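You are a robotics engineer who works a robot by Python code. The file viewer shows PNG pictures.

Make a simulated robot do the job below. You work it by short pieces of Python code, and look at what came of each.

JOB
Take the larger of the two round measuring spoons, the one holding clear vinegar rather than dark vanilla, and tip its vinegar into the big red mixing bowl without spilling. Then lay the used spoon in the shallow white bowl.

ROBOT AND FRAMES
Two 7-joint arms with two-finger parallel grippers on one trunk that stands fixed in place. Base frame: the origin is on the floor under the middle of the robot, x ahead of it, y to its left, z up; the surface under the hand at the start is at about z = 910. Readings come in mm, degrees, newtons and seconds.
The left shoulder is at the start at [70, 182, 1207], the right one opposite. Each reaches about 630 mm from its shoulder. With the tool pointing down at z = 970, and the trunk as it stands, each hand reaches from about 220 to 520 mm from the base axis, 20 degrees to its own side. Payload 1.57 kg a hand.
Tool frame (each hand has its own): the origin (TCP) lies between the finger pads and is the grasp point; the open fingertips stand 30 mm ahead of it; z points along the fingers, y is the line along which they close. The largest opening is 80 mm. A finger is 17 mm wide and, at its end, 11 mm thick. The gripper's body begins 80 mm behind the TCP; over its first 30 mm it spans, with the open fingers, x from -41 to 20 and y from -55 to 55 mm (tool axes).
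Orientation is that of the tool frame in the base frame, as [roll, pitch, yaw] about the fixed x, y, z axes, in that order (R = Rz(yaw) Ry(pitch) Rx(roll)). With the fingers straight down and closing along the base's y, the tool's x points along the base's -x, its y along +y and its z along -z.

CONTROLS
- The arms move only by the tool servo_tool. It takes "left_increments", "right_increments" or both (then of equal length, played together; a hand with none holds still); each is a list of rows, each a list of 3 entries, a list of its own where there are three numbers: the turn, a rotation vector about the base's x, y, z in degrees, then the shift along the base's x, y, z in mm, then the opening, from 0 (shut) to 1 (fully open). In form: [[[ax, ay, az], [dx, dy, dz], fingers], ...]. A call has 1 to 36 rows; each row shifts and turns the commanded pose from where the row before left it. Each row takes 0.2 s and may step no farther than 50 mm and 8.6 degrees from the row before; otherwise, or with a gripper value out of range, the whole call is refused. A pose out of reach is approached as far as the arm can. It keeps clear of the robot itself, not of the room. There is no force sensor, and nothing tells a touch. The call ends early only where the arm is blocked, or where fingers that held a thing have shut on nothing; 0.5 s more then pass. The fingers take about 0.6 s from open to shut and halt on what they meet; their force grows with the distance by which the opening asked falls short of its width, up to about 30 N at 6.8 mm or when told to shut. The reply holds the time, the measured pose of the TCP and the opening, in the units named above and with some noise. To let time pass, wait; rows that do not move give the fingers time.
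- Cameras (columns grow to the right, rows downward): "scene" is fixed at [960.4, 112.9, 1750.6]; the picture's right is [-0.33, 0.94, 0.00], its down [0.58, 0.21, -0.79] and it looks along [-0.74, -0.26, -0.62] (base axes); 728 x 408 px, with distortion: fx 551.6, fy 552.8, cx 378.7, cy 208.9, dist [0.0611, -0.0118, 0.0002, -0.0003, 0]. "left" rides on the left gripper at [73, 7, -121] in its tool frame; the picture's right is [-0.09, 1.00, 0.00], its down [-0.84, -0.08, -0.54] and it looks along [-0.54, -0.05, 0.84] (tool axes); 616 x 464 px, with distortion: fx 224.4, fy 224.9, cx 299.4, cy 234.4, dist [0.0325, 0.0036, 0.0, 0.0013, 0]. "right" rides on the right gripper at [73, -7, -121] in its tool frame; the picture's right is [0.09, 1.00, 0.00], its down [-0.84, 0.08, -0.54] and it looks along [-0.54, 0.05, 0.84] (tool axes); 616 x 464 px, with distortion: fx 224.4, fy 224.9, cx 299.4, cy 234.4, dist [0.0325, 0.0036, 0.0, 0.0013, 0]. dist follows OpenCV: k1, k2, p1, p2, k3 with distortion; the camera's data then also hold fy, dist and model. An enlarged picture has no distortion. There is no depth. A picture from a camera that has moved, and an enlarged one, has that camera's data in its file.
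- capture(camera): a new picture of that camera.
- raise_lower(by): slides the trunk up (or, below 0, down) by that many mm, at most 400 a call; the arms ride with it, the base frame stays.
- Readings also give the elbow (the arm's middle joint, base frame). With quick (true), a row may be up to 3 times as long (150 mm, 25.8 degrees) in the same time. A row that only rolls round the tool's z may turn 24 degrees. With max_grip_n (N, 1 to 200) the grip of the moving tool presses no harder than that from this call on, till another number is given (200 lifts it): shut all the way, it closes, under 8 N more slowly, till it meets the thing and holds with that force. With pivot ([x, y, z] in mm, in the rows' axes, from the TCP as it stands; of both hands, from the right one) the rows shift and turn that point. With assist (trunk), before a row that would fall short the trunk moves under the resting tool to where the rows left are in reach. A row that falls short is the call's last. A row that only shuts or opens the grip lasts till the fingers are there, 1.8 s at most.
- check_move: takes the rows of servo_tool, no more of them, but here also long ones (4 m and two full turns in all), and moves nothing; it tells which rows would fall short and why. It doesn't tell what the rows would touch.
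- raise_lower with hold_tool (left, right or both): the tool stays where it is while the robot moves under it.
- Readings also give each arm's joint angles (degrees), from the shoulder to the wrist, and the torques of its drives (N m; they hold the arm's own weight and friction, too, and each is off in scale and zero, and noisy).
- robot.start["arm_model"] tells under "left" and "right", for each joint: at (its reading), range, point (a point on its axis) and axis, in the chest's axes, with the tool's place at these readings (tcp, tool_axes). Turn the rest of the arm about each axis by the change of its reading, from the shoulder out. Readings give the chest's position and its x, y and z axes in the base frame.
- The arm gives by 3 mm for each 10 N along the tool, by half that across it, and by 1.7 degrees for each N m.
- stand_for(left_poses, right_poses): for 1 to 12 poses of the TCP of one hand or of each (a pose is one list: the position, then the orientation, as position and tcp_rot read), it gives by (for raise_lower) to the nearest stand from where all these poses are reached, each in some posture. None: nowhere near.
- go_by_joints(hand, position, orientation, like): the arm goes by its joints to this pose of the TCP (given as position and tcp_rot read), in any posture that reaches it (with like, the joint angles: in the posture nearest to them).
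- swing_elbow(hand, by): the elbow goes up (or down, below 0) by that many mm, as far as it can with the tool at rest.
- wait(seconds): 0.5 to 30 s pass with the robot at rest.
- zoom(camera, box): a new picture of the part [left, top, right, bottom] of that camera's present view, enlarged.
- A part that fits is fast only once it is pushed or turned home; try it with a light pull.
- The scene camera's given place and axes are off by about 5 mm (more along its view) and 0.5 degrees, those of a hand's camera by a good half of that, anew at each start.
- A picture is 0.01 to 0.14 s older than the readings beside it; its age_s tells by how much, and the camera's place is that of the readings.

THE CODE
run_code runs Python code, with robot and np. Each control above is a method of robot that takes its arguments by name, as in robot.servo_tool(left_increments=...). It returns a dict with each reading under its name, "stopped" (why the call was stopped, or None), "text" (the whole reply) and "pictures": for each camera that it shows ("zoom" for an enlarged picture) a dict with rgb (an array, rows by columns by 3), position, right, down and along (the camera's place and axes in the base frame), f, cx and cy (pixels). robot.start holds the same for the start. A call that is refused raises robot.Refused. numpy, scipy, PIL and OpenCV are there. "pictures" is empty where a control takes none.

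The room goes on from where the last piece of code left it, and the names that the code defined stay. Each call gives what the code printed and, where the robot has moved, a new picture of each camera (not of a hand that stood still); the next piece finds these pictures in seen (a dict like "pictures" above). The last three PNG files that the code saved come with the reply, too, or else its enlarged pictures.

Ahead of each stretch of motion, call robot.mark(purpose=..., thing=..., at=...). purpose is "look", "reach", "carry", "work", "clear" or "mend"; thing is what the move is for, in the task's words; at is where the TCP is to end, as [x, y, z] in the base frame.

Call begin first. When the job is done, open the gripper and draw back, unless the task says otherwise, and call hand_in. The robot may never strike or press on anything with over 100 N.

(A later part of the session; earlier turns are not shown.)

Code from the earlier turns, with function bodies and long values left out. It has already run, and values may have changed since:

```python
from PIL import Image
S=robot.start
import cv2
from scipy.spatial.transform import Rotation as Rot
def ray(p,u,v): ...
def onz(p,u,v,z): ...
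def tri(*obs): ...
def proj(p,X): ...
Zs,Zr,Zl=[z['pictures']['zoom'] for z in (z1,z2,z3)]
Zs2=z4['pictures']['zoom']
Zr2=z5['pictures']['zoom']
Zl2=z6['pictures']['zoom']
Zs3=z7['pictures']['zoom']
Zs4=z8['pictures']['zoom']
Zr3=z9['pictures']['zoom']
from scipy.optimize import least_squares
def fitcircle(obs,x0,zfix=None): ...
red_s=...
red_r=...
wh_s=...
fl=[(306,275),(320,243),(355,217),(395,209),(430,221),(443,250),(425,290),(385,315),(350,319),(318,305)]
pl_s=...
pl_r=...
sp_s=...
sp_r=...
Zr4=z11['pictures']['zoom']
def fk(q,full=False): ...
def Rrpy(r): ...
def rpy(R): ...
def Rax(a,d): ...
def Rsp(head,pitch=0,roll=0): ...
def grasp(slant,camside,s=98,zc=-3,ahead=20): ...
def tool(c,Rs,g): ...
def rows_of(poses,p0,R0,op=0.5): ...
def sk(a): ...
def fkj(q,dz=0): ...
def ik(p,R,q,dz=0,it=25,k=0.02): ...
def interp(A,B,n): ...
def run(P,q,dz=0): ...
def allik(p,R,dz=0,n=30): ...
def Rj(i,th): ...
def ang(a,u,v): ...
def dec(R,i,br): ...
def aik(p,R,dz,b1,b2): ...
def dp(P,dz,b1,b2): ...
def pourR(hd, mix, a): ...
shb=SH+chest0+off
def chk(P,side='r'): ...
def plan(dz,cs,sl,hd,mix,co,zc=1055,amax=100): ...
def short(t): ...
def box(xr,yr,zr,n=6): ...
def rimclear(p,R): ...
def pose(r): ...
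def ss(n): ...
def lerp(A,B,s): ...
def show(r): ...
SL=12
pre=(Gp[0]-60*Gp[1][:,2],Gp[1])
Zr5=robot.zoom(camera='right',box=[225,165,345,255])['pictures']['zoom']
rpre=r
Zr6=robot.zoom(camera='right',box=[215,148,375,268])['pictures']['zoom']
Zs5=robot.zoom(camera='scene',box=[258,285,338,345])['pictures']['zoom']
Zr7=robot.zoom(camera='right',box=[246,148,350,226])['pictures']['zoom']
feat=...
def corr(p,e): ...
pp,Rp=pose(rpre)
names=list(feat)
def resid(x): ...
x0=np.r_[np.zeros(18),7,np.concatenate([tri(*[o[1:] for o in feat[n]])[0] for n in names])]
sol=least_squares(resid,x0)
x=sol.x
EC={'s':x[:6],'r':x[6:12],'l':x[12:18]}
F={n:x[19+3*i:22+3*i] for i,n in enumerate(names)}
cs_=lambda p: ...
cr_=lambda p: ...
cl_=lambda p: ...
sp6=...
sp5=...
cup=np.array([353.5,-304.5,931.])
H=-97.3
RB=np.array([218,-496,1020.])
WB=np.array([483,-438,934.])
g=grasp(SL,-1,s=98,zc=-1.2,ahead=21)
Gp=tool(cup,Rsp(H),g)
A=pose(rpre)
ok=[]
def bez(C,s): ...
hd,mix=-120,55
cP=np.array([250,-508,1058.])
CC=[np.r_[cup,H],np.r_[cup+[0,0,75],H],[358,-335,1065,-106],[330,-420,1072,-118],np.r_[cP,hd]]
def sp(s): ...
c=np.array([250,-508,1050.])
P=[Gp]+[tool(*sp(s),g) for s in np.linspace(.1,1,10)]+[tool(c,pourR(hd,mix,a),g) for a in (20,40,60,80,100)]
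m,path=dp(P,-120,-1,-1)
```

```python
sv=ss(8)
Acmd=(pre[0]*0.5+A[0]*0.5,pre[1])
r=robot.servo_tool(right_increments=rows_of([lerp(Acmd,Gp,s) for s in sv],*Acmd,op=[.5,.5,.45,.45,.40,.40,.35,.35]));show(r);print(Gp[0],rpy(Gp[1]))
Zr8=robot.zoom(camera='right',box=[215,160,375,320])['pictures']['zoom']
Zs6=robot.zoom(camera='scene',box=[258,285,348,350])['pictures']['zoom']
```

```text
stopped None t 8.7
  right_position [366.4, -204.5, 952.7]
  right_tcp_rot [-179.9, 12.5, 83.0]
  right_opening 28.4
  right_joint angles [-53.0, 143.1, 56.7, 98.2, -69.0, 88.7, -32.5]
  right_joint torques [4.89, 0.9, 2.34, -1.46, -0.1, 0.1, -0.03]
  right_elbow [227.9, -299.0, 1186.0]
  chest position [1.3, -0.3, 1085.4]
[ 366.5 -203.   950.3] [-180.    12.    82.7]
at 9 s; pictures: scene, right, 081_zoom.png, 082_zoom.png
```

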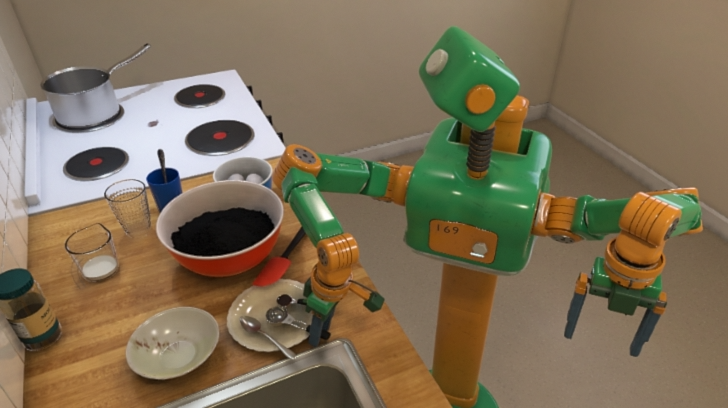

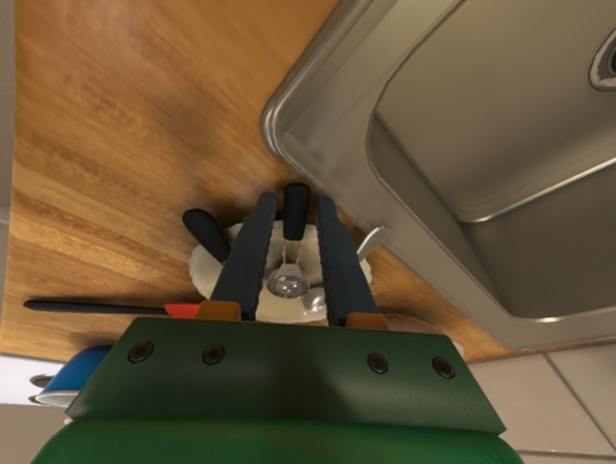

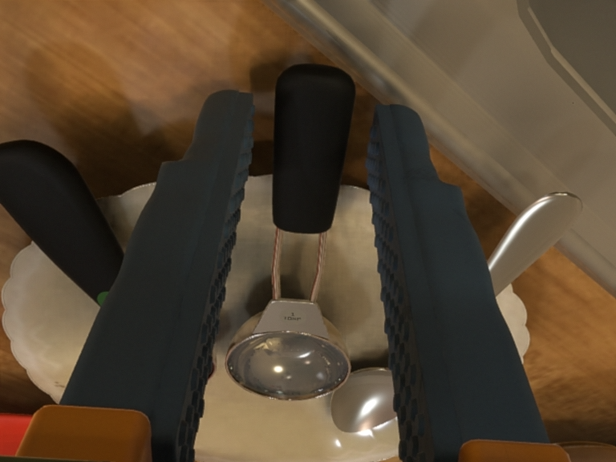

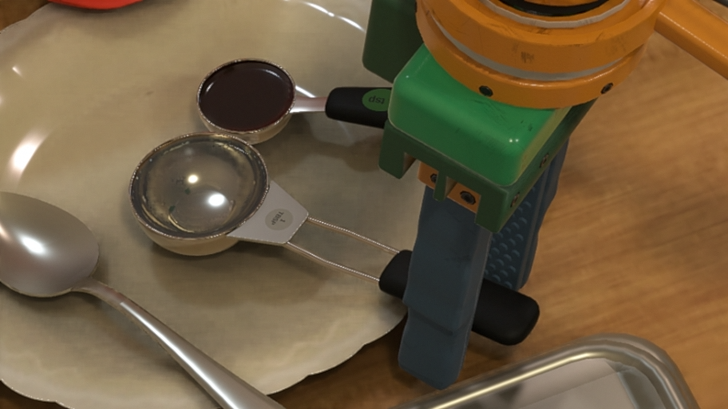

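```python
rc=robot.capture(camera='right');print(rc['text']);print(rc.keys())
Cc=rc['pictures']['right']
M0=np.stack([Zr6['right'],Zr6['down'],Zr6['along']],1)
Rtc=Rp.T@M0;ptc=Rp.T@(Zr6['position']-pp);print(ptc)
def camtool(C):
    M=np.stack([C['right'],C['down'],C['along']],1);R=M@Rtc.T;R=Rot.from_matrix(R).as_matrix();return C['position']-R@ptc,R
for C in (seen['right'],Zr8,Cc):
    p,R=camtool(C);print(p,rpy(R))
p,R=pose(r)
print('tip proj',proj(cs_(Zs6),p+R@[0,24,29]),'seen 422,378;  earlier',proj(cs_(Zs5),pp+Rp@[0,30,29]),'seen 471,309')
print('label',proj(cr_(Zr8),F['L']),'seen 292,318', 'A',proj(cr_(Zr8),F['A']),'B',proj(cr_(Zr8),F['B']))
print('grip in tool',R.T@(np.array([365.3,-212.3,930.3])-p))
```

```text
taken
dict_keys(['stopped', 'text', 'taken', 'pictures'])
[  74.1   -6.3 -120.8]
[ 365.2 -204.4  951.4] [-179.9   12.5   82.9]
[ 365.2 -204.4  951.4] [-179.9   12.5   82.9]
[ 365.2 -204.4  951.4] [-179.9   12.5   82.9]
tip proj [[420.8 370.1]] seen 422,378;  earlier [[474.6 299.2]] seen 471,309
label [[297.4 315.7]] seen 292,318 A [[276.3 298.4]] B [[320.8 302.2]]
grip in tool [-2.8 -0.1 23.6]
at 9 s; pictures: none, as the robot has not moved
```

```python
Z3=[0,0,0]
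r=robot.servo_tool(right_increments=[[Z3,[0,0,-1.8],0.30],[Z3,Z3,0.255],[Z3,Z3,0.21],[Z3,Z3,0.0]],max_grip_n=28);show(r)
rgrip=r
Zr9=robot.zoom(camera='right',box=[215,160,375,320])['pictures']['zoom']
Zs7=robot.zoom(camera='scene',box=[258,285,348,350])['pictures']['zoom']
print(camtool(Zr9)[0],rpy(camtool(Zr9)[1]))
```

```text
stopped None t 9.9
  right_position [367.6, -203.6, 950.6]
  right_tcp_rot [179.7, 12.3, 82.8]
  right_opening 16.0
  right_joint angles [-52.9, 142.8, 56.6, 98.8, -69.2, 88.2, -32.0]
  right_joint torques [4.79, 0.98, 2.43, -1.25, -0.07, 0.18, -0.02]
  right_elbow [224.4, -297.3, 1188.4]
  chest position [1.2, -0.2, 1085.4]
[ 365.7 -204.3  949.8] [179.8  12.   82.9]
at 10 s; pictures: scene, right, 086_zoom.png, 087_zoom.png
```

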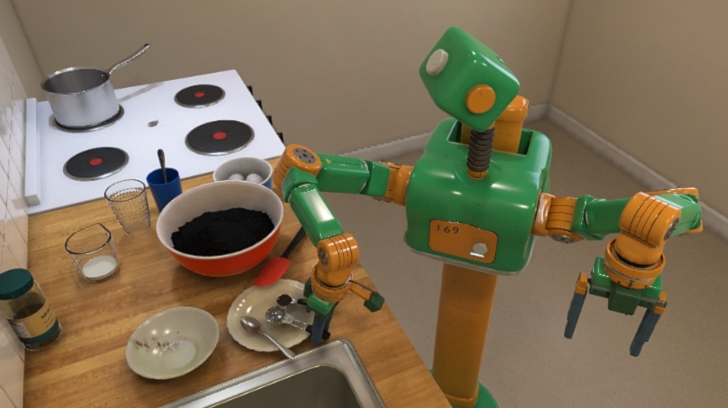

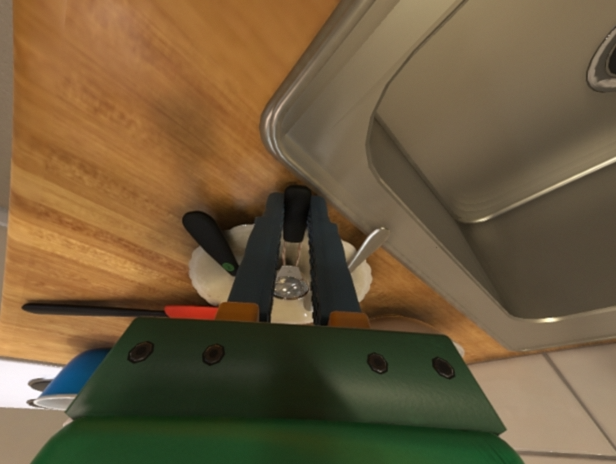

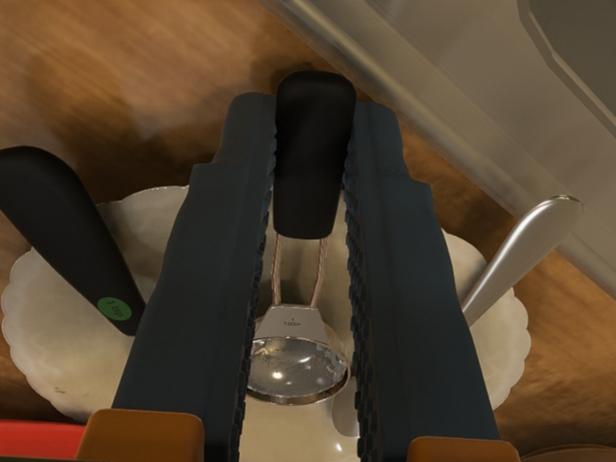

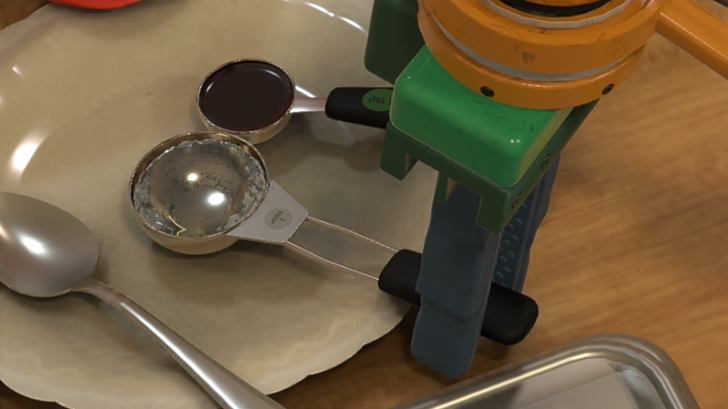

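```python
pg=np.array([366.5,-204.0,950.2]);Rg=Rrpy([179.8,12.15,82.85])
Rs0=Rsp(H);gg=(Rs0.T@(pg-cup),Rs0.T@Rg)
up=np.array([0,0,50.])
cP=np.array([250,-508,1060.])
CC=[np.r_[cup+up,H],np.r_[cup+up+[0,-3,50],H],[355,-340,1072,-106],[325,-425,1078,-118],np.r_[cP,hd]]
for s in np.linspace(0,1,11):
    c_,R_=sp(s);p,R=tool(c_,R_,gg)
    print(round(s,1),c_,'cupclr',round(np.hypot(np.hypot(*(c_-RB)[:2])-128,c_[2]-1020)-21),rimclear(p,R)[0],round(aik(p,R,-70,-1,-1)[1].max(),1))
c=np.array([250,-508,1048.])
P=[tool(*sp(s),gg) for s in np.linspace(.1,1,10)]+[tool(c-[0,0,dd],pourR(hd,mix,a),gg) for a,dd in ((20,15),(40,25),(60,25),(80,15),(100,0))]
P2=P+[tool(c+[0,0,15],pourR(hd,mix,50),gg),tool(c+[30,0,30],pourR(hd,mix,10),gg),tool(WB+[-30,10,110],Rsp(-55,12,14),gg),tool(WB,Rsp(-55,16,14),gg)]
t_=robot.check_move(right_increments=rows_of([(p-up,R) for p,R in P2],pg,Rg,op=0))['text'];print(t_)
if t_.startswith('every'):
    robot.mark(purpose='carry',thing='larger measuring spoon with vinegar, to the red mixing bowl',at=P[9][0].round(0).tolist())
    r=robot.raise_lower(by=50);show(r)
    Zr10=robot.zoom(camera='right',box=[215,160,375,320])['pictures']['zoom']
    Zs8=robot.zoom(camera='scene',box=[248,270,348,350])['pictures']['zoom']
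    print(camtool(Zr10)[0],rpy(camtool(Zr10)[1]))
```

```text
0.0 [ 353.5 -304.5  981. ] cupclr 93 176.0 6.3
0.1 [ 353.5 -307.6 1000.4] cupclr 85 176.0 7.2
0.2 [ 352.8 -314.6 1018.1] cupclr 77 169.0 7.7
0.3 [ 350.9 -325.9 1033.6] cupclr 68 159.0 8.4
0.4 [ 347.  -341.5 1046.7] cupclr 57 147.0 8.3
0.5 [ 340.5 -361.4 1056.8] cupclr 44 131.0 9.3
0.6 [ 330.8 -385.2 1063.9] cupclr 32 110.0 10.7
0.7 [ 317.3 -412.6 1067.8] cupclr 27 86.0 11.7
0.8 [ 299.7 -442.7 1068.3] cupclr 36 59.0 13.2
0.9 [ 277.4 -474.9 1065.7] cupclr 58 38.0 15.7
1.0 [ 250. -508. 1060.] cupclr 81 28.0 18.4
every row is in reach
stopped None t 11.5
  right_position [367.4, -202.2, 999.2]
  right_tcp_rot [179.7, 12.3, 82.8]
  right_opening 16.0
  right_joint angles [-53.5, 142.5, 57.2, 99.1, -69.8, 88.3, -31.7]
  right_joint torques [5.68, 0.16, 2.66, -1.21, -0.05, 0.27, -0.01]
  right_elbow [226.0, -299.9, 1236.4]
  chest position [3.6, 0.6, 1136.8]
[ 365.4 -204.4 1000.5] [179.8  12.1  82.8]
at 12 s; pictures: scene, right, left, 091_zoom.png, 092_zoom.png
```

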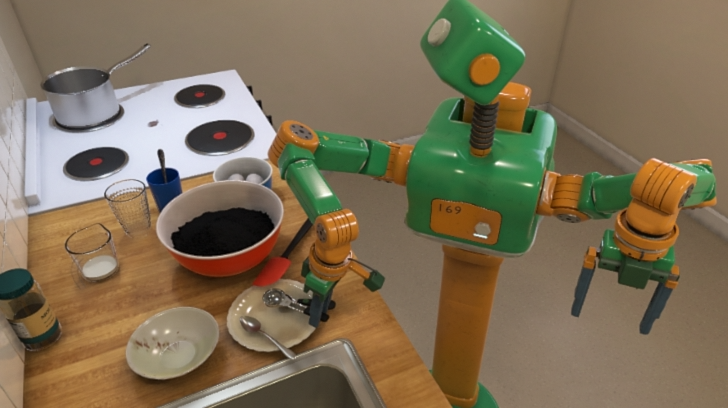

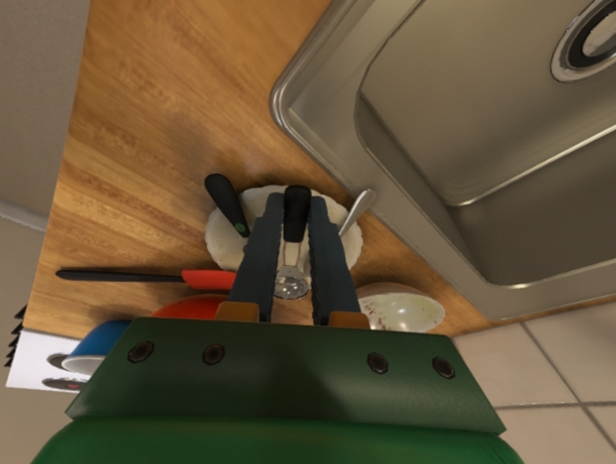

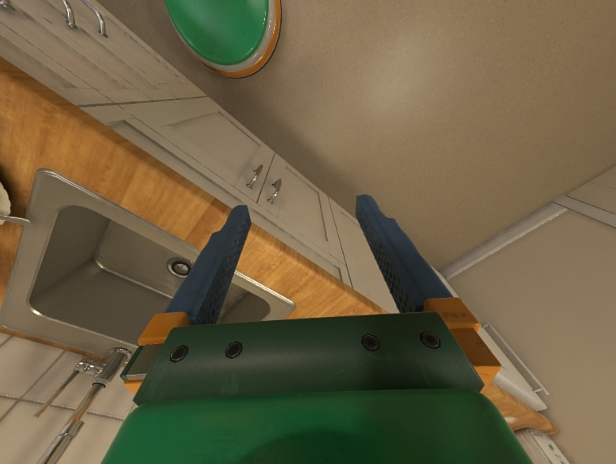

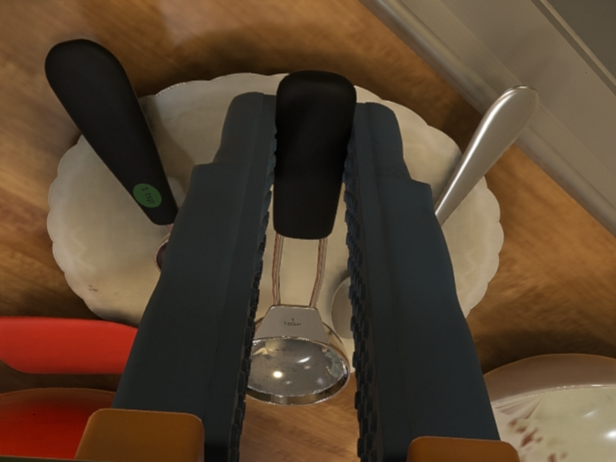

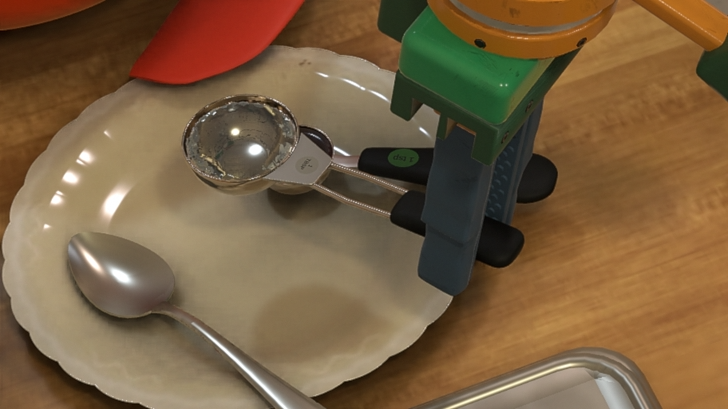

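```python
cur=tool(*sp(0),gg)
Pc=[tool(*sp(s),gg) for s in ss(30)]
rows=rows_of(Pc,*cur,op=0)
print(max(np.linalg.norm(x[1]) for x in rows))
t_=robot.check_move(right_increments=rows)['text'];print(t_)
if t_.startswith('every'):
    r=robot.servo_tool(right_increments=rows);show(r);cur=Pc[-1];print(cur[0],rpy(cur[1]))
    Zr11=robot.zoom(camera='right',box=[215,160,375,320])['pictures']['zoom']
    Zs9=robot.zoom(camera='scene',box=[145,160,305,290])['pictures']['zoom']
    print(camtool(Zr11)[0],rpy(camtool(Zr11)[1]))
```

```text
15.306462222308367
every row is in reach
stopped None t 19.0
  right_position [301.9, -420.8, 1078.4]
  right_tcp_rot [179.7, 12.2, 60.1]
  right_opening 16.0
  right_joint angles [-14.4, 122.2, 18.5, 79.4, -70.6, 102.5, -61.4]
  right_joint torques [3.46, 5.14, 2.35, -1.41, -0.15, 0.17, -0.02]
  right_elbow [124.4, -365.0, 1251.3]
  chest position [2.1, -0.2, 1135.6]
[ 300.8 -420.3 1079.2] [179.8  12.2  60.2]
[ 299.5 -420.4 1078.9] [179.6  12.2  60. ]
at 19 s; pictures: scene, right, 096_zoom.png, 097_zoom.png
```

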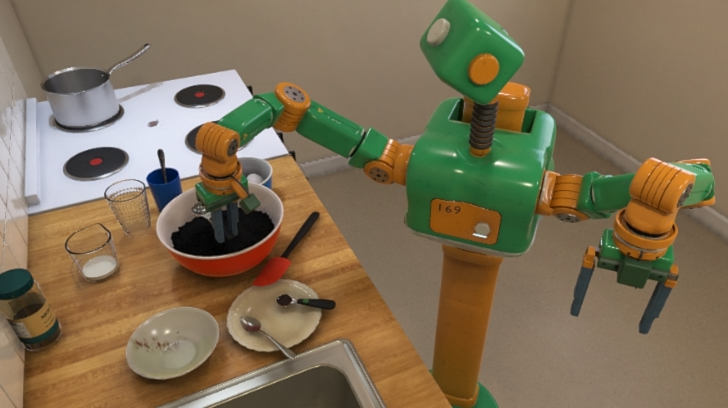

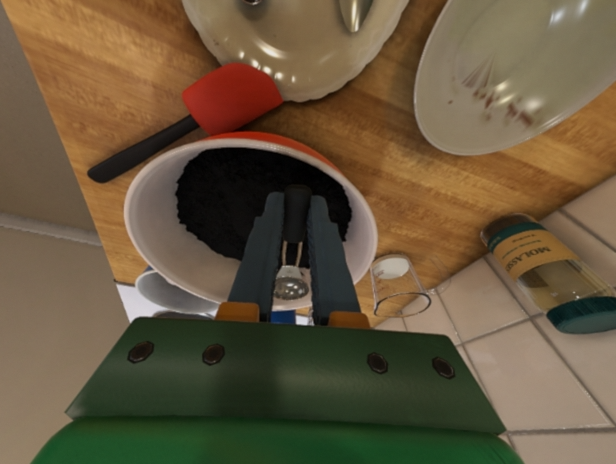

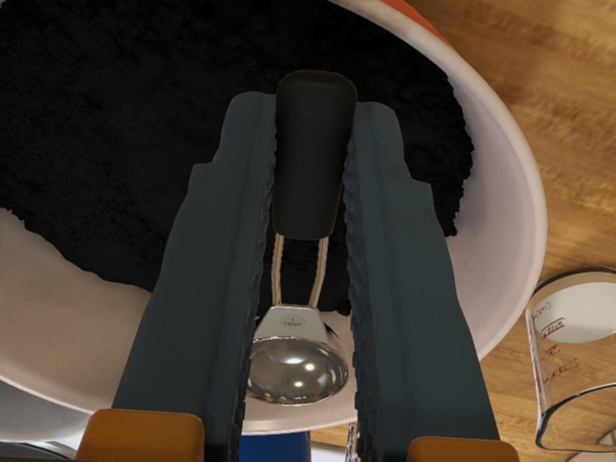

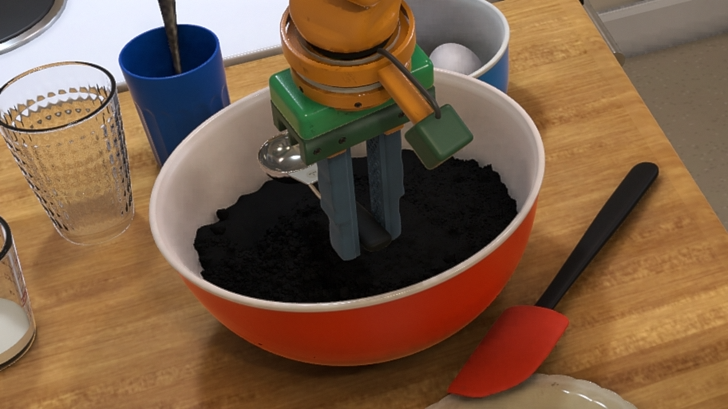

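```python
Cr3=seen['right'];Cs3=seen['scene']
red3=[(124,215),(135,178),(170,150),(240,139),(300,152),(345,180),(372,215),(378,240),(368,270),(150,265),(200,297)]
print('red',fitcircle([(cs_(Zs3),red_s),(cr_(Zr3),red_r),(cr_(Cr3),red3)],[300,-450,1020,120]))
print('cocoa',fitcircle([(cs_(Zs3),[(192,218),(235,183),(295,152),(380,140),(440,148),(475,165),(490,190)]),(cr_(Zr3),[(122,100),(130,180),(160,232),(230,275),(290,285),(165,47),(215,43)]),(cr_(Cr3),[(177,190),(182,228),(215,252),(190,162),(350,210)])],[220,-500,960,100]))
wh3=[(415,100),(422,55),(447,2),(420,128),(438,148),(470,155),(520,143),(570,118),(612,85)]
print('white',fitcircle([(cs_(Zs4),wh_s),(cr_(Cr3),wh3),(cr_(Zr4),[(116,225),(135,165),(185,128),(230,118),(440,205),(470,270),(465,330),(420,378),(350,398)])],[500,-400,950,80]))
for z in (960,990): print('egg bowl',onz(cs_(Zs3),398,35,z))
for z in (1000,1030): print('blue cup',onz(cs_(Zs3),169,49,z),'glass',onz(cs_(Zs3),61,90,z))
for z in (1050,1100): print('utensil top',onz(cs_(Cs3),160,150,z))
Za=robot.zoom(camera='scene',box=[175,190,235,232])['pictures']['zoom']
Zb=robot.zoom(camera='right',box=[255,255,325,310])['pictures']['zoom']
Zc=robot.zoom(camera='scene',box=[200,245,350,360])['pictures']['zoom']
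```

```text
red (array([ 218.2, -494. , 1019.5,  128.5]), array([-0.9,  0. ,  0.1,  0.8,  0.7, -0.4,  0.1,  0.2,  1. ,  1.9,  2.4,  2.9,  0.7, -0.8, -0.5,  0. ,  1.2,  1. ,  0.7,  1.2,  0.9, -0.3, -0.9,  0. , -2.2, -2. , -2.1,  1.1,  0.7,  0.8, -0.2, -0.9,
       -2.5, -2.5, -1.5, -1.8,  0.6,  0.2]))
cocoa (array([ 222.3, -494.7,  963.1,  108.1]), array([ 8. , -1. , -2.7, -4.8, -0.5,  3. ,  0.8, -2.2,  1.5,  6.2, -3. , -1.6, -2. , -1.3,  0.9,  7.7, -4. , -0.1, -5.1]))
white (array([ 483. , -436.8,  952.9,   78.3]), array([-0.4, -0.4, -0.4,  0.6,  0.7, -0.3, -0.3, -0.3, -0.1,  0.4,  1. ,  0.8, -0.4, -0.6, -0.3,  0.7,  0.6,  0.2,  0.2, -0.3, -0.7,  1.7,  0.6, -0.5,  0.1,  0.2, -0.4, -0.5, -0.8, -0.1, -0.3, -0.7]))
egg bowl [ -13.6 -589.3  960. ]
egg bowl [  23.4 -562.6  990. ]
blue cup [ 115.8 -717.4 1000. ] glass [ 191.2 -762.  1000. ]
blue cup [ 149.6 -684.2 1030. ] glass [ 222. -727. 1030.]
utensil top [  83.6 -735.1 1050. ]
utensil top [ 146.1 -674.5 1100. ]
at 19 s; pictures: 099_zoom.png, 100_zoom.png, 101_zoom.png
```

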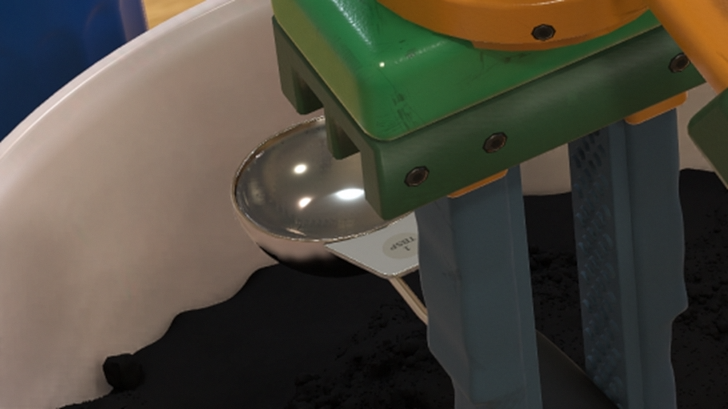

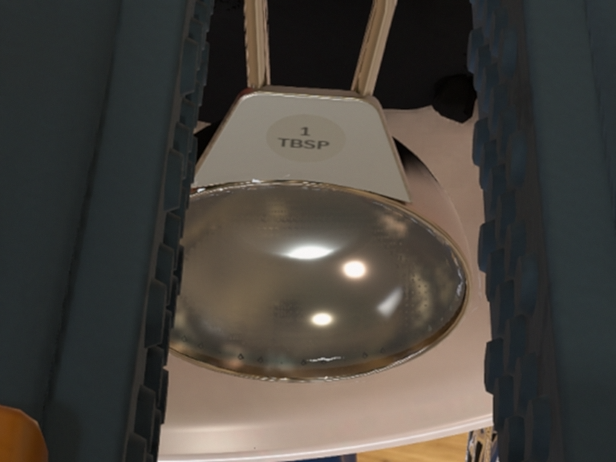

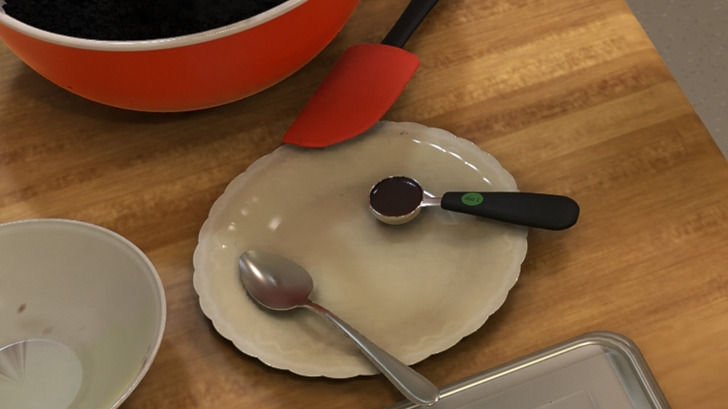

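```python
from scipy.interpolate import PchipInterpolator
RB=np.array([218.2,-494.5,1020.])
zf=PchipInterpolator([0,20,45,65,85,102],[1060,1040,1022,1018,1030,1050])
def pp_(a): return tool([250,-508,float(zf(a))],pourR(hd,mix,a),gg)
aa=102*ss(30)
Pp=[pp_(a) for a in aa]
print(np.array([rimclear(*q)[0] for q in Pp]))
rows=rows_of(Pp+[Pp[-1]]*5,*cur,op=0)
t_=robot.check_move(right_increments=rows)['text'];print(t_)
if t_.startswith('every'):
    robot.mark(purpose='work',thing='tip the vinegar into the big red mixing bowl',at=Pp[-1][0].round(0).tolist())
    r=robot.servo_tool(right_increments=rows);show(r);cur=Pp[-1];print(cur[0],rpy(cur[1]))
    Zb2=robot.zoom(camera='right',box=[255,255,325,310])['pictures']['zoom']
    Zs10=robot.zoom(camera='scene',box=[145,160,305,290])['pictures']['zoom']
    Za2=robot.zoom(camera='scene',box=[175,190,255,250])['pictures']['zoom']
```

```text
[28. 29. 30. 31. 33. 35. 36. 37. 39. 41. 43. 46. 49. 54. 58. 63. 68. 73. 71. 63. 57. 50. 45. 40. 37. 34. 32. 30. 29. 29.]
every row is in reach
stopped None t 26.1
  right_position [194.0, -471.1, 1127.7]
  right_tcp_rot [86.7, -55.8, 110.8]
  right_opening 16.0
  right_joint angles [119.6, 137.7, -83.3, 74.9, -28.5, 86.6, -105.7]
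  right_joint torques [-1.65, -3.34, 2.62, 1.24, 0.83, -0.29, 0.0]
  right_elbow [-58.7, -345.1, 1066.6]
  chest position [1.0, -2.1, 1136.7]
[ 192.8 -470.7 1127.3] [ 86.3 -55.7 111. ]
at 26 s; pictures: scene, right, 104_zoom.png, 105_zoom.png, 106_zoom.png
```

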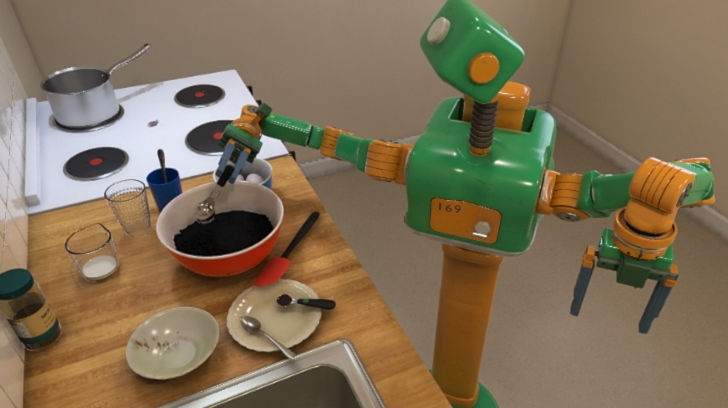

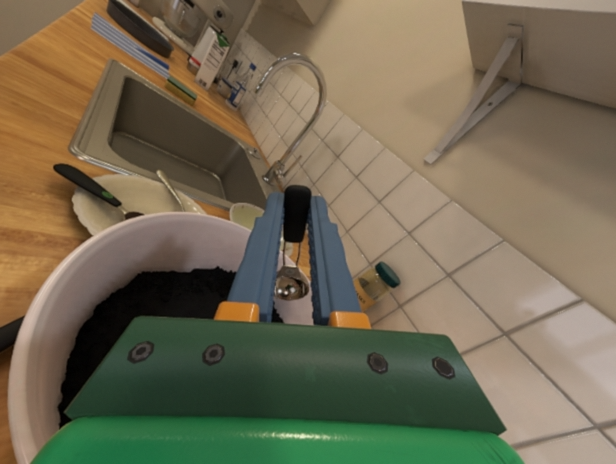

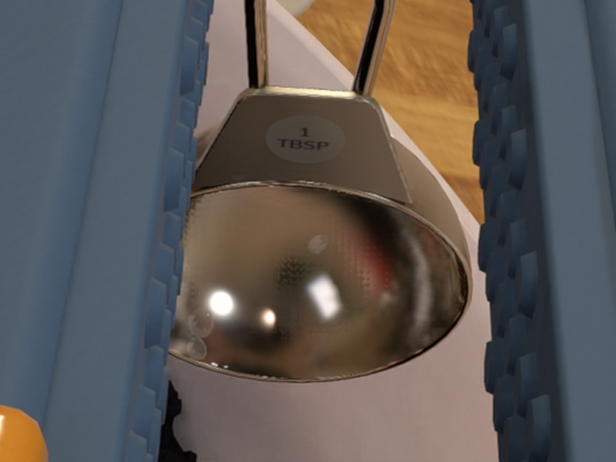

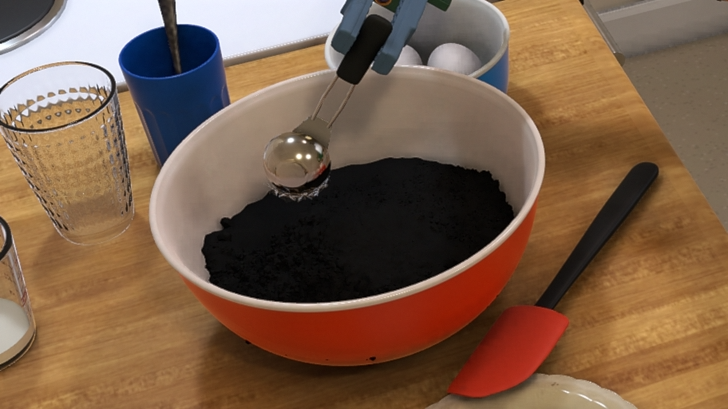

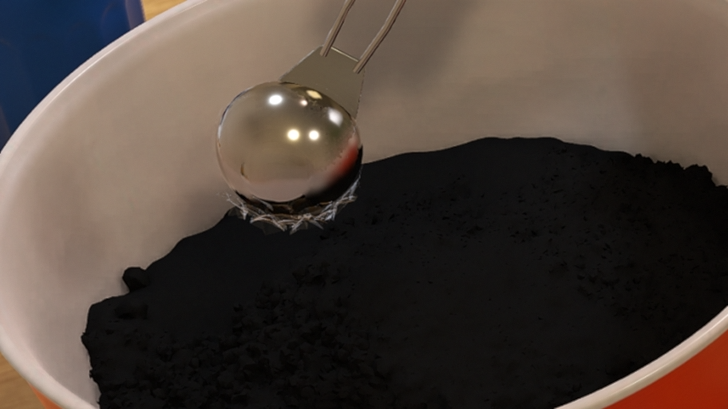

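```python
print(onz(cs_(Za2),290,215,958))
Zd=robot.zoom(camera='scene',box=[170,245,270,295])['pictures']['zoom']
Ze=robot.zoom(camera='scene',box=[185,195,235,235])['pictures']['zoom']
Zf=robot.zoom(camera='right',box=[0,190,330,440])['pictures']['zoom']
```

```text
[ 185.4 -570.2  958. ]
at 26 s; pictures: 108_zoom.png, 109_zoom.png, 110_zoom.png
```

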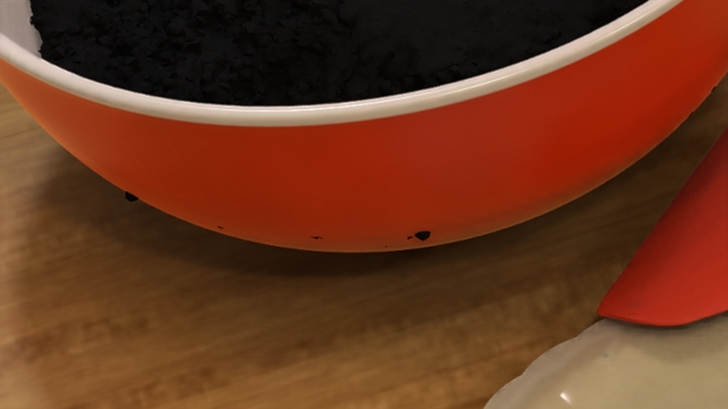

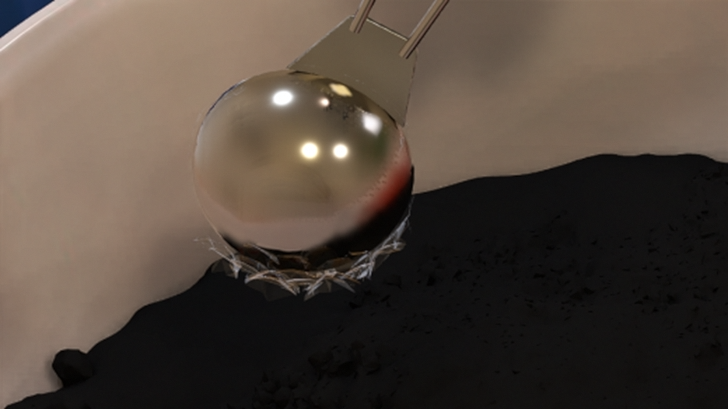

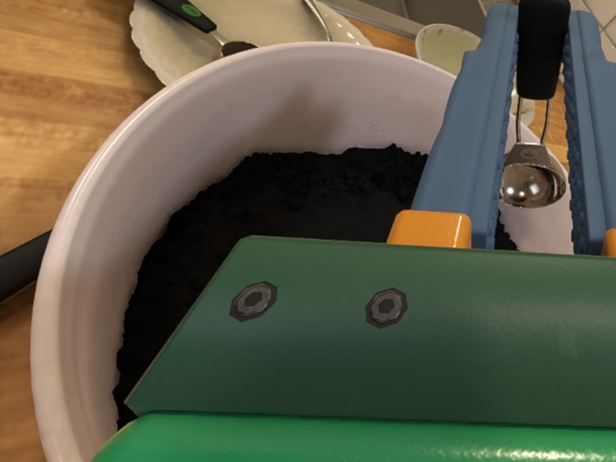

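```python
r=robot.wait(seconds=1.5);show(r)
Ze=robot.zoom(camera='scene',box=[185,195,235,235])['pictures']['zoom']
Zb3=robot.zoom(camera='right',box=[255,255,325,310])['pictures']['zoom']
```

```text
stopped None t 27.6
  right_position [194.0, -471.1, 1127.8]
  right_tcp_rot [86.7, -55.8, 110.8]
  right_opening 16.0
  right_joint angles [119.6, 137.7, -83.3, 74.9, -28.5, 86.6, -105.7]
  right_joint torques [-1.64, -3.27, 2.67, 1.32, 0.84, -0.28, 0.01]
  right_elbow [-58.7, -345.1, 1066.6]
  chest position [1.0, -2.1, 1136.7]
at 28 s; pictures: scene, 112_zoom.png, 113_zoom.png
```

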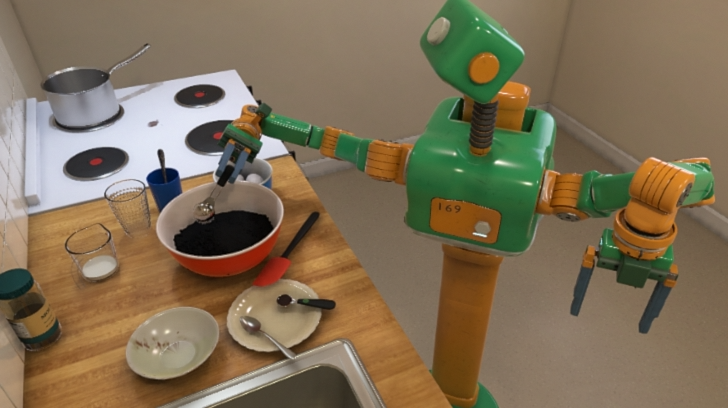

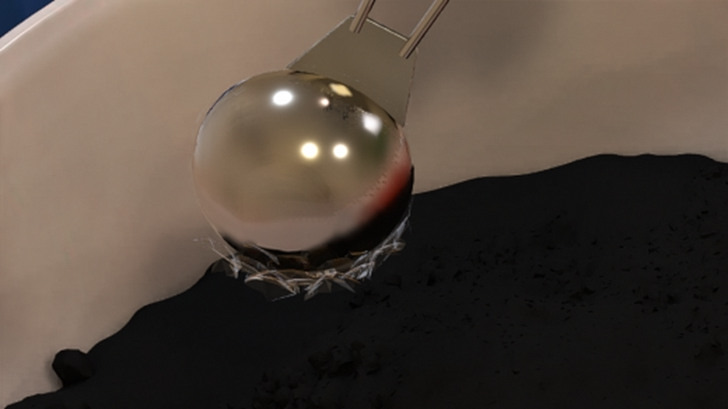

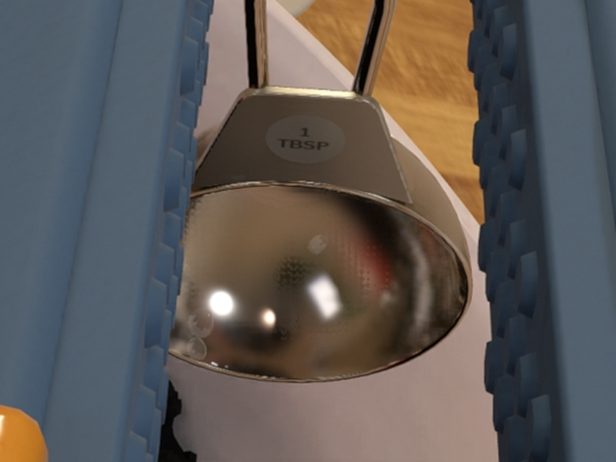

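```python
WB=np.array([483,-437.5,934.])
S0=(np.array([250,-508,1050.]),pourR(hd,mix,102))
S1=(np.array([268,-500,1062.]),Rsp(-105,14,14))
Pu=[tool(*lerp(S0,S1,s),gg) for s in ss(17)]
print(np.array([rimclear(*q)[0] for q in Pu]))
Pw=[tool(WB+[-30,-10,110],Rsp(-58,14,14),gg),tool(WB,Rsp(-55,16,14),gg)]
t_=robot.check_move(right_increments=rows_of(Pu+Pw,*cur,op=0))['text'];print(t_)
rows=rows_of(Pu,*cur,op=0);print(max(np.linalg.norm(x[0]) for x in rows))
if t_.startswith('every'):
    robot.mark(purpose='carry',thing='used measuring spoon, to the shallow white bowl',at=Pw[-1][0].round(0).tolist())
    r=robot.servo_tool(right_increments=rows);show(r);cur=Pu[-1];print(cur[0],rpy(cur[1]))
    Zb4=robot.zoom(camera='right',box=[255,255,325,310])['pictures']['zoom']
    Zs11=robot.zoom(camera='scene',box=[145,160,305,290])['pictures']['zoom']
    Za3=robot.zoom(camera='scene',box=[170,190,250,250])['pictures']['zoom']
```

```text
[31. 36. 44. 55. 68. 83. 99. 94. 88. 82. 75. 69. 63. 58. 54. 52. 51.]
every row is in reach
7.3188981827157455
stopped None t 31.5
  right_position [289.5, -407.0, 1104.0]
  right_tcp_rot [166.5, -2.3, 72.1]
  right_opening 16.0
  right_joint angles [24.5, 114.2, -2.3, 92.4, -67.8, 97.8, -71.2]
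  right_joint torques [2.01, 5.02, 2.66, -1.13, -0.01, -0.22, -0.02]
  right_elbow [56.1, -382.1, 1224.6]
  chest position [1.9, -0.5, 1136.5]
[ 287.9 -408.2 1104.6] [166.2  -2.2  72.2]
at 31 s; pictures: scene, right, 117_zoom.png, 118_zoom.png, 119_zoom.png
```

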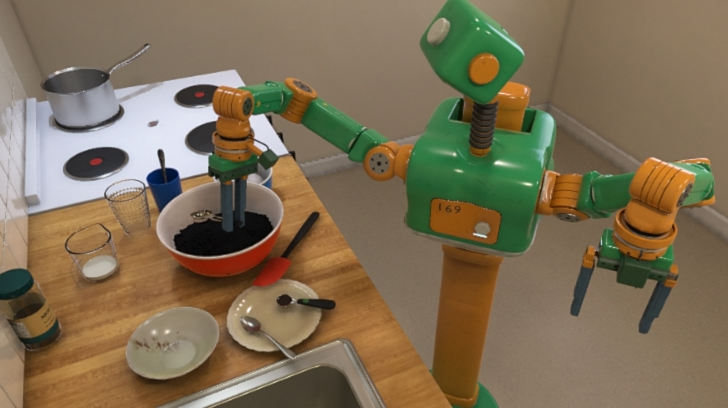

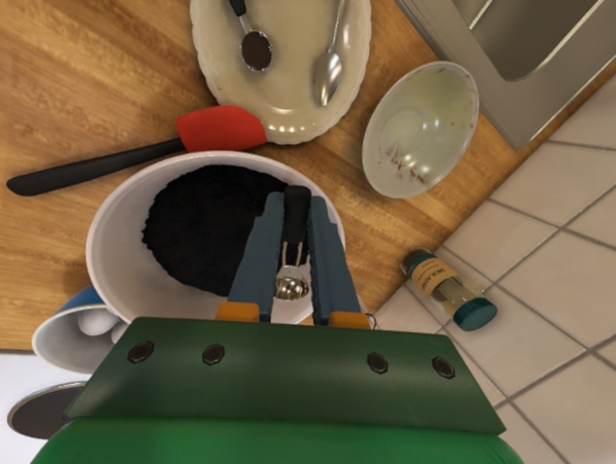

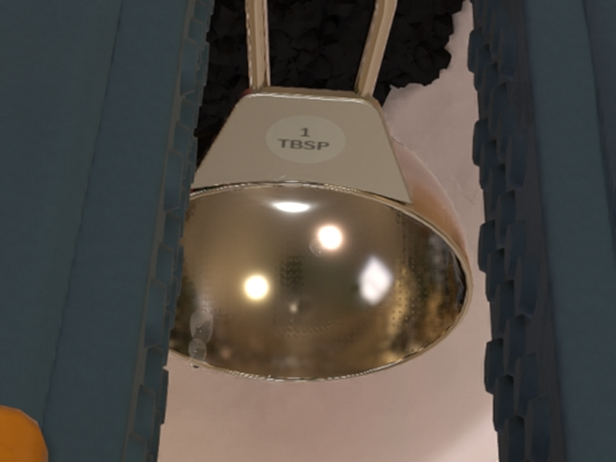

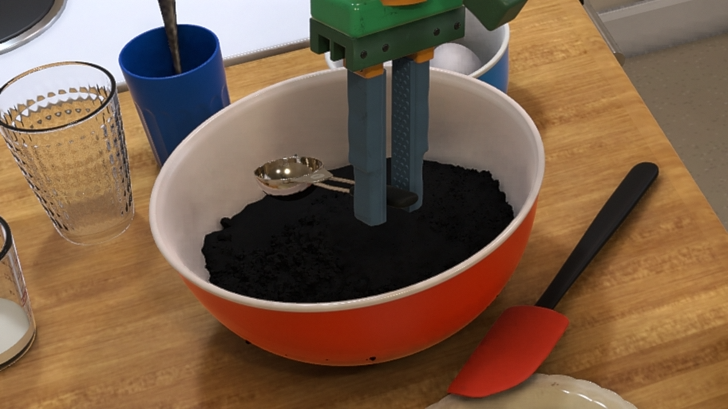

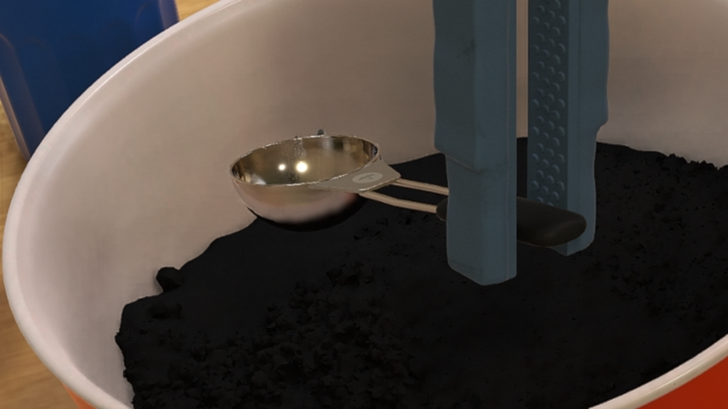

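```python
Zw=robot.zoom(camera='right',box=[330,55,520,205])['pictures']['zoom']
im=Zw['rgb'].copy()
def circ(c,rad,n=40): 
    t=np.linspace(0,2*np.pi,n,endpoint=False);return np.c_[c[0]+rad*np.cos(t),c[1]+rad*np.sin(t),np.full(n,c[2])]
for z in (908,912,916,920):
    f_=fitcircle([(cs_(Zs4),fl)],[500,-400,950,30],z)[0];print(z,f_[[0,1,3]])
for u,v in proj(cr_(Zw),circ([483,-436.8,952.9],78.3)): cv2.circle(im,(int(round(u)),int(round(v))),1,(255,0,0),-1)
for u,v in proj(cr_(Zw),circ([483,-436.8,914],30,16)): cv2.circle(im,(int(round(u)),int(round(v))),1,(0,0,255),-1)
Image.fromarray(im).save('w.png')
# spoon model over the scene zoom
p,R=pose(r);Rs=R@gg[1].T;c_=p-Rs@gg[0];print(c_)
im=Za3['rgb'].copy()
for dep,rad in ((0,21.2),(10,18),(15,14),(19,8)):
    for u,v in proj(cs_(Za3),circ([0,0,-dep],rad,24)@Rs.T+c_): cv2.circle(im,(int(round(u)),int(round(v))),1,(0,255,0) if dep else (255,0,0),-1)
Image.fromarray(cv2.resize(im[100:260,200:440],None,fx=3,fy=3)).save('s.png')
```

```text
908 [ 479.8 -441.1   30. ]
912 [ 482.1 -438.4   29.8]
916 [ 484.4 -435.8   29.7]
920 [ 486.6 -433.1   29.6]
[ 269.2 -498.6 1061.1]
at 31 s; pictures: w.png, s.png
```

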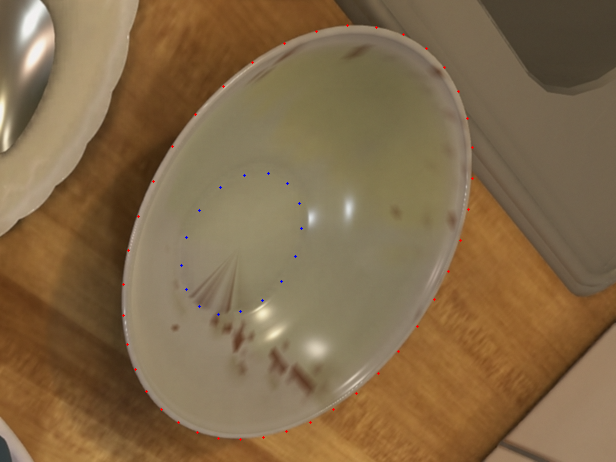

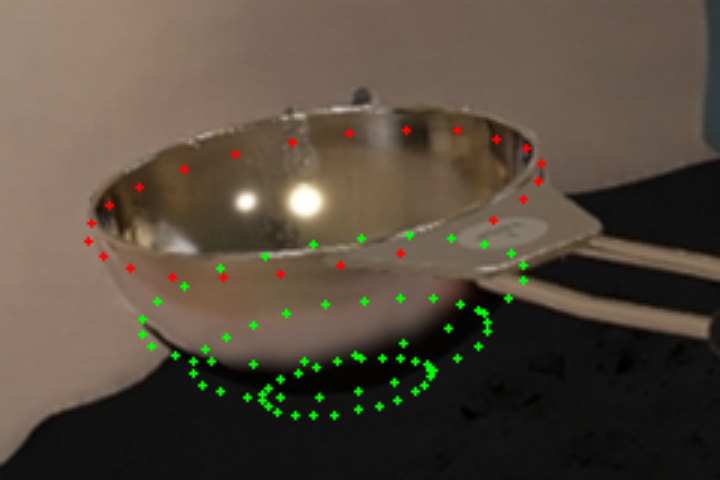

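```python
hw,pw,rw=-58,17.8,14
cW=np.array([483,-437,935.])+3*Rsp(hw)[:,0]
CW=[np.r_[S1[0],-105,14,14],[350,-480,1078,-88,15,14],[470,-442,1075,-62,16,14],np.r_[cW+[-2,0,75],hw,17,rw],np.r_[cW,hw,pw,rw]]
def sw(s): b=bez(CW,s);return b[:3],Rsp(*b[3:])
Pl=[tool(*sw(s),gg) for s in ss(22)]
print('hand-red',np.array([rimclear(*q)[0] for q in Pl]))
print('cup-red',np.array([np.hypot(np.hypot(*(sw(s)[0]-RB)[:2])-128,sw(s)[0][2]-1020)-21 for s in ss(22)]))
Fg=np.vstack([box((-8.5,8.5),(8,19),(0,30)),box((-8.5,8.5),(-19,-8),(0,30))])@Pl[-1][1].T+Pl[-1][0]
print('finger-white',np.hypot(np.hypot(Fg[:,0]-483,Fg[:,1]+437)-77,Fg[:,2]-951.5).min()-1.5,Fg[:,2].min())
rows=rows_of(Pl,*cur,op=0)
t_=robot.check_move(right_increments=rows)['text'];print(t_)
if t_.startswith('every'):
    robot.mark(purpose='carry',thing='used measuring spoon, into the shallow white bowl',at=Pl[-1][0].round(0).tolist())
    r=robot.servo_tool(right_increments=rows);show(r);cur=Pl[-1];print(cur[0],rpy(cur[1]))
    Zr12=robot.zoom(camera='right',box=[215,160,375,320])['pictures']['zoom']
    Zs12=robot.zoom(camera='scene',box=[115,280,255,385])['pictures']['zoom']
    print(camtool(Zr12)[0],rpy(camtool(Zr12)[1]))
```

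```text
hand-red [51. 52. 53. 55. 56. 58. 61. 65. 70. 76. 81. 86. 90. 93. 94. 90. 80. 72. 65. 60. 58. 57.]
cup-red [ 66.   61.7  54.8  46.1  36.8  29.7  28.3  34.2  45.5  59.2  72.9  85.5  96.5 105.9 114.  121.2 127.6 133.5 138.5 142.6 145.3 146.2]
finger-white 4.2928609656544126 949.410077531907
every row is in reach
stopped None t 36.1
  right_position [432.6, -364.0, 985.4]
  right_tcp_rot [166.3, -5.9, 118.9]
  right_opening 16.0
  right_joint angles [-56.2, 129.5, 32.9, 50.9, -41.2, 75.8, -133.6]
  right_joint torques [5.94, 2.09, 1.83, -1.39, 0.11, -0.13, 0.04]
  right_elbow [204.7, -343.3, 1202.7]
  chest position [5.2, -1.1, 1135.6]
[ 432.6 -365.   983.7] [166.4  -6.  119.2]
[ 432.7 -365.4  981.8] [166.3  -6.  118.9]
at 36 s; pictures: scene, right, 124_zoom.png, 125_zoom.png
```

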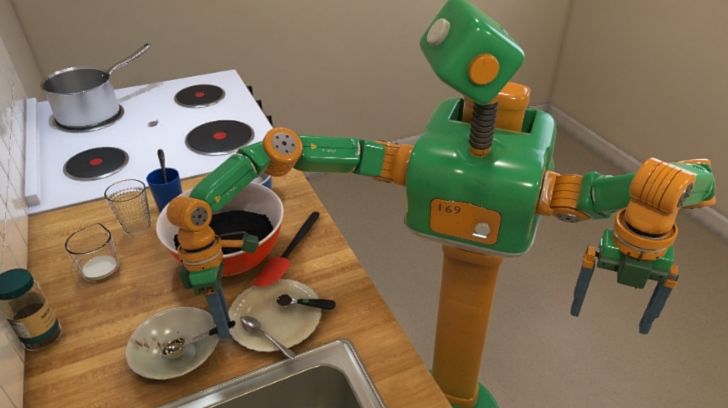

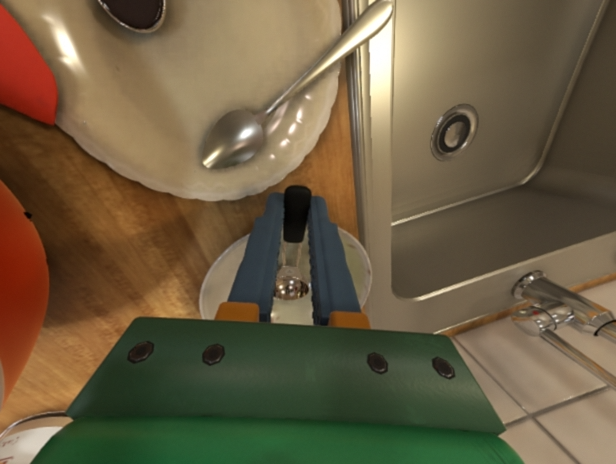

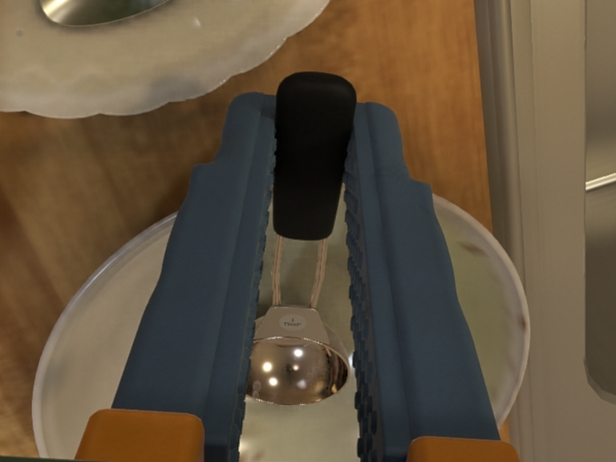

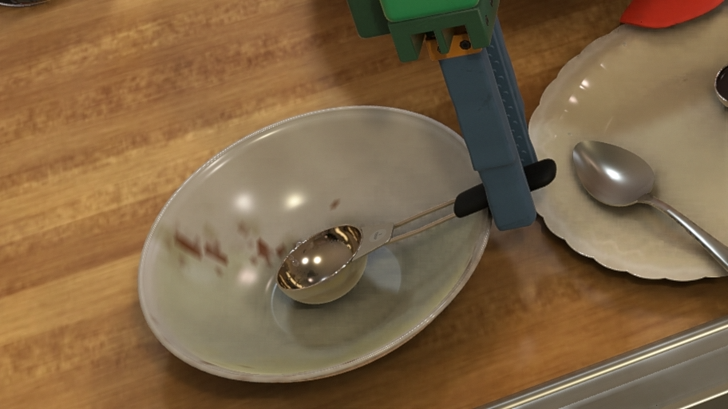

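```python
end=np.array([385,-320,1115.])
robot.mark(purpose='clear',thing='used measuring spoon in the shallow white bowl',at=end.tolist())
Rend=Rrpy([180,0,115])
CB=[cur[0],cur[0]+[0,0,70]-25*cur[1][:,2],end]
sv=ss(11)
Pr=[cur]*4+[(bez(CB,s),lerp(cur,(end,Rend),s*s)[1]) for s in sv]
ops=[0.21,0.27,0.35,0.42]+list(np.linspace(0.48,1,10))+[1]
rows=rows_of(Pr,*cur,op=ops)
t_=robot.check_move(right_increments=rows)['text'];print(t_)
if t_.startswith('every'):
    r=robot.servo_tool(right_increments=rows);show(r)
    Zs13=robot.zoom(camera='scene',box=[105,290,245,390])['pictures']['zoom']
    Zs14=robot.zoom(camera='scene',box=[110,170,370,390])['pictures']['zoom']
    Cf=robot.capture(camera='scene')['pictures']['scene']
    d=np.abs(Cf['rgb'].astype(int)-S['pictures']['scene']['rgb'].astype(int)).max(2)
    Image.fromarray(np.clip(d*3,0,255).astype(np.uint8)).save('diff.png')
```

```text
every row is in reach
stopped None t 39.9
  right_position [384.5, -319.5, 1117.3]
  right_tcp_rot [179.9, 0.1, 114.8]
  right_opening 79.9
  right_joint angles [-32.3, 143.5, 27.9, 57.9, -44.7, 98.9, -114.7]
  right_joint torques [4.77, 2.23, 1.56, -1.93, 0.08, 0.04, -0.02]
  right_elbow [182.3, -302.8, 1279.5]
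  chest position [2.1, -0.0, 1136.1]
at 40 s; pictures: scene, right, diff.png
```

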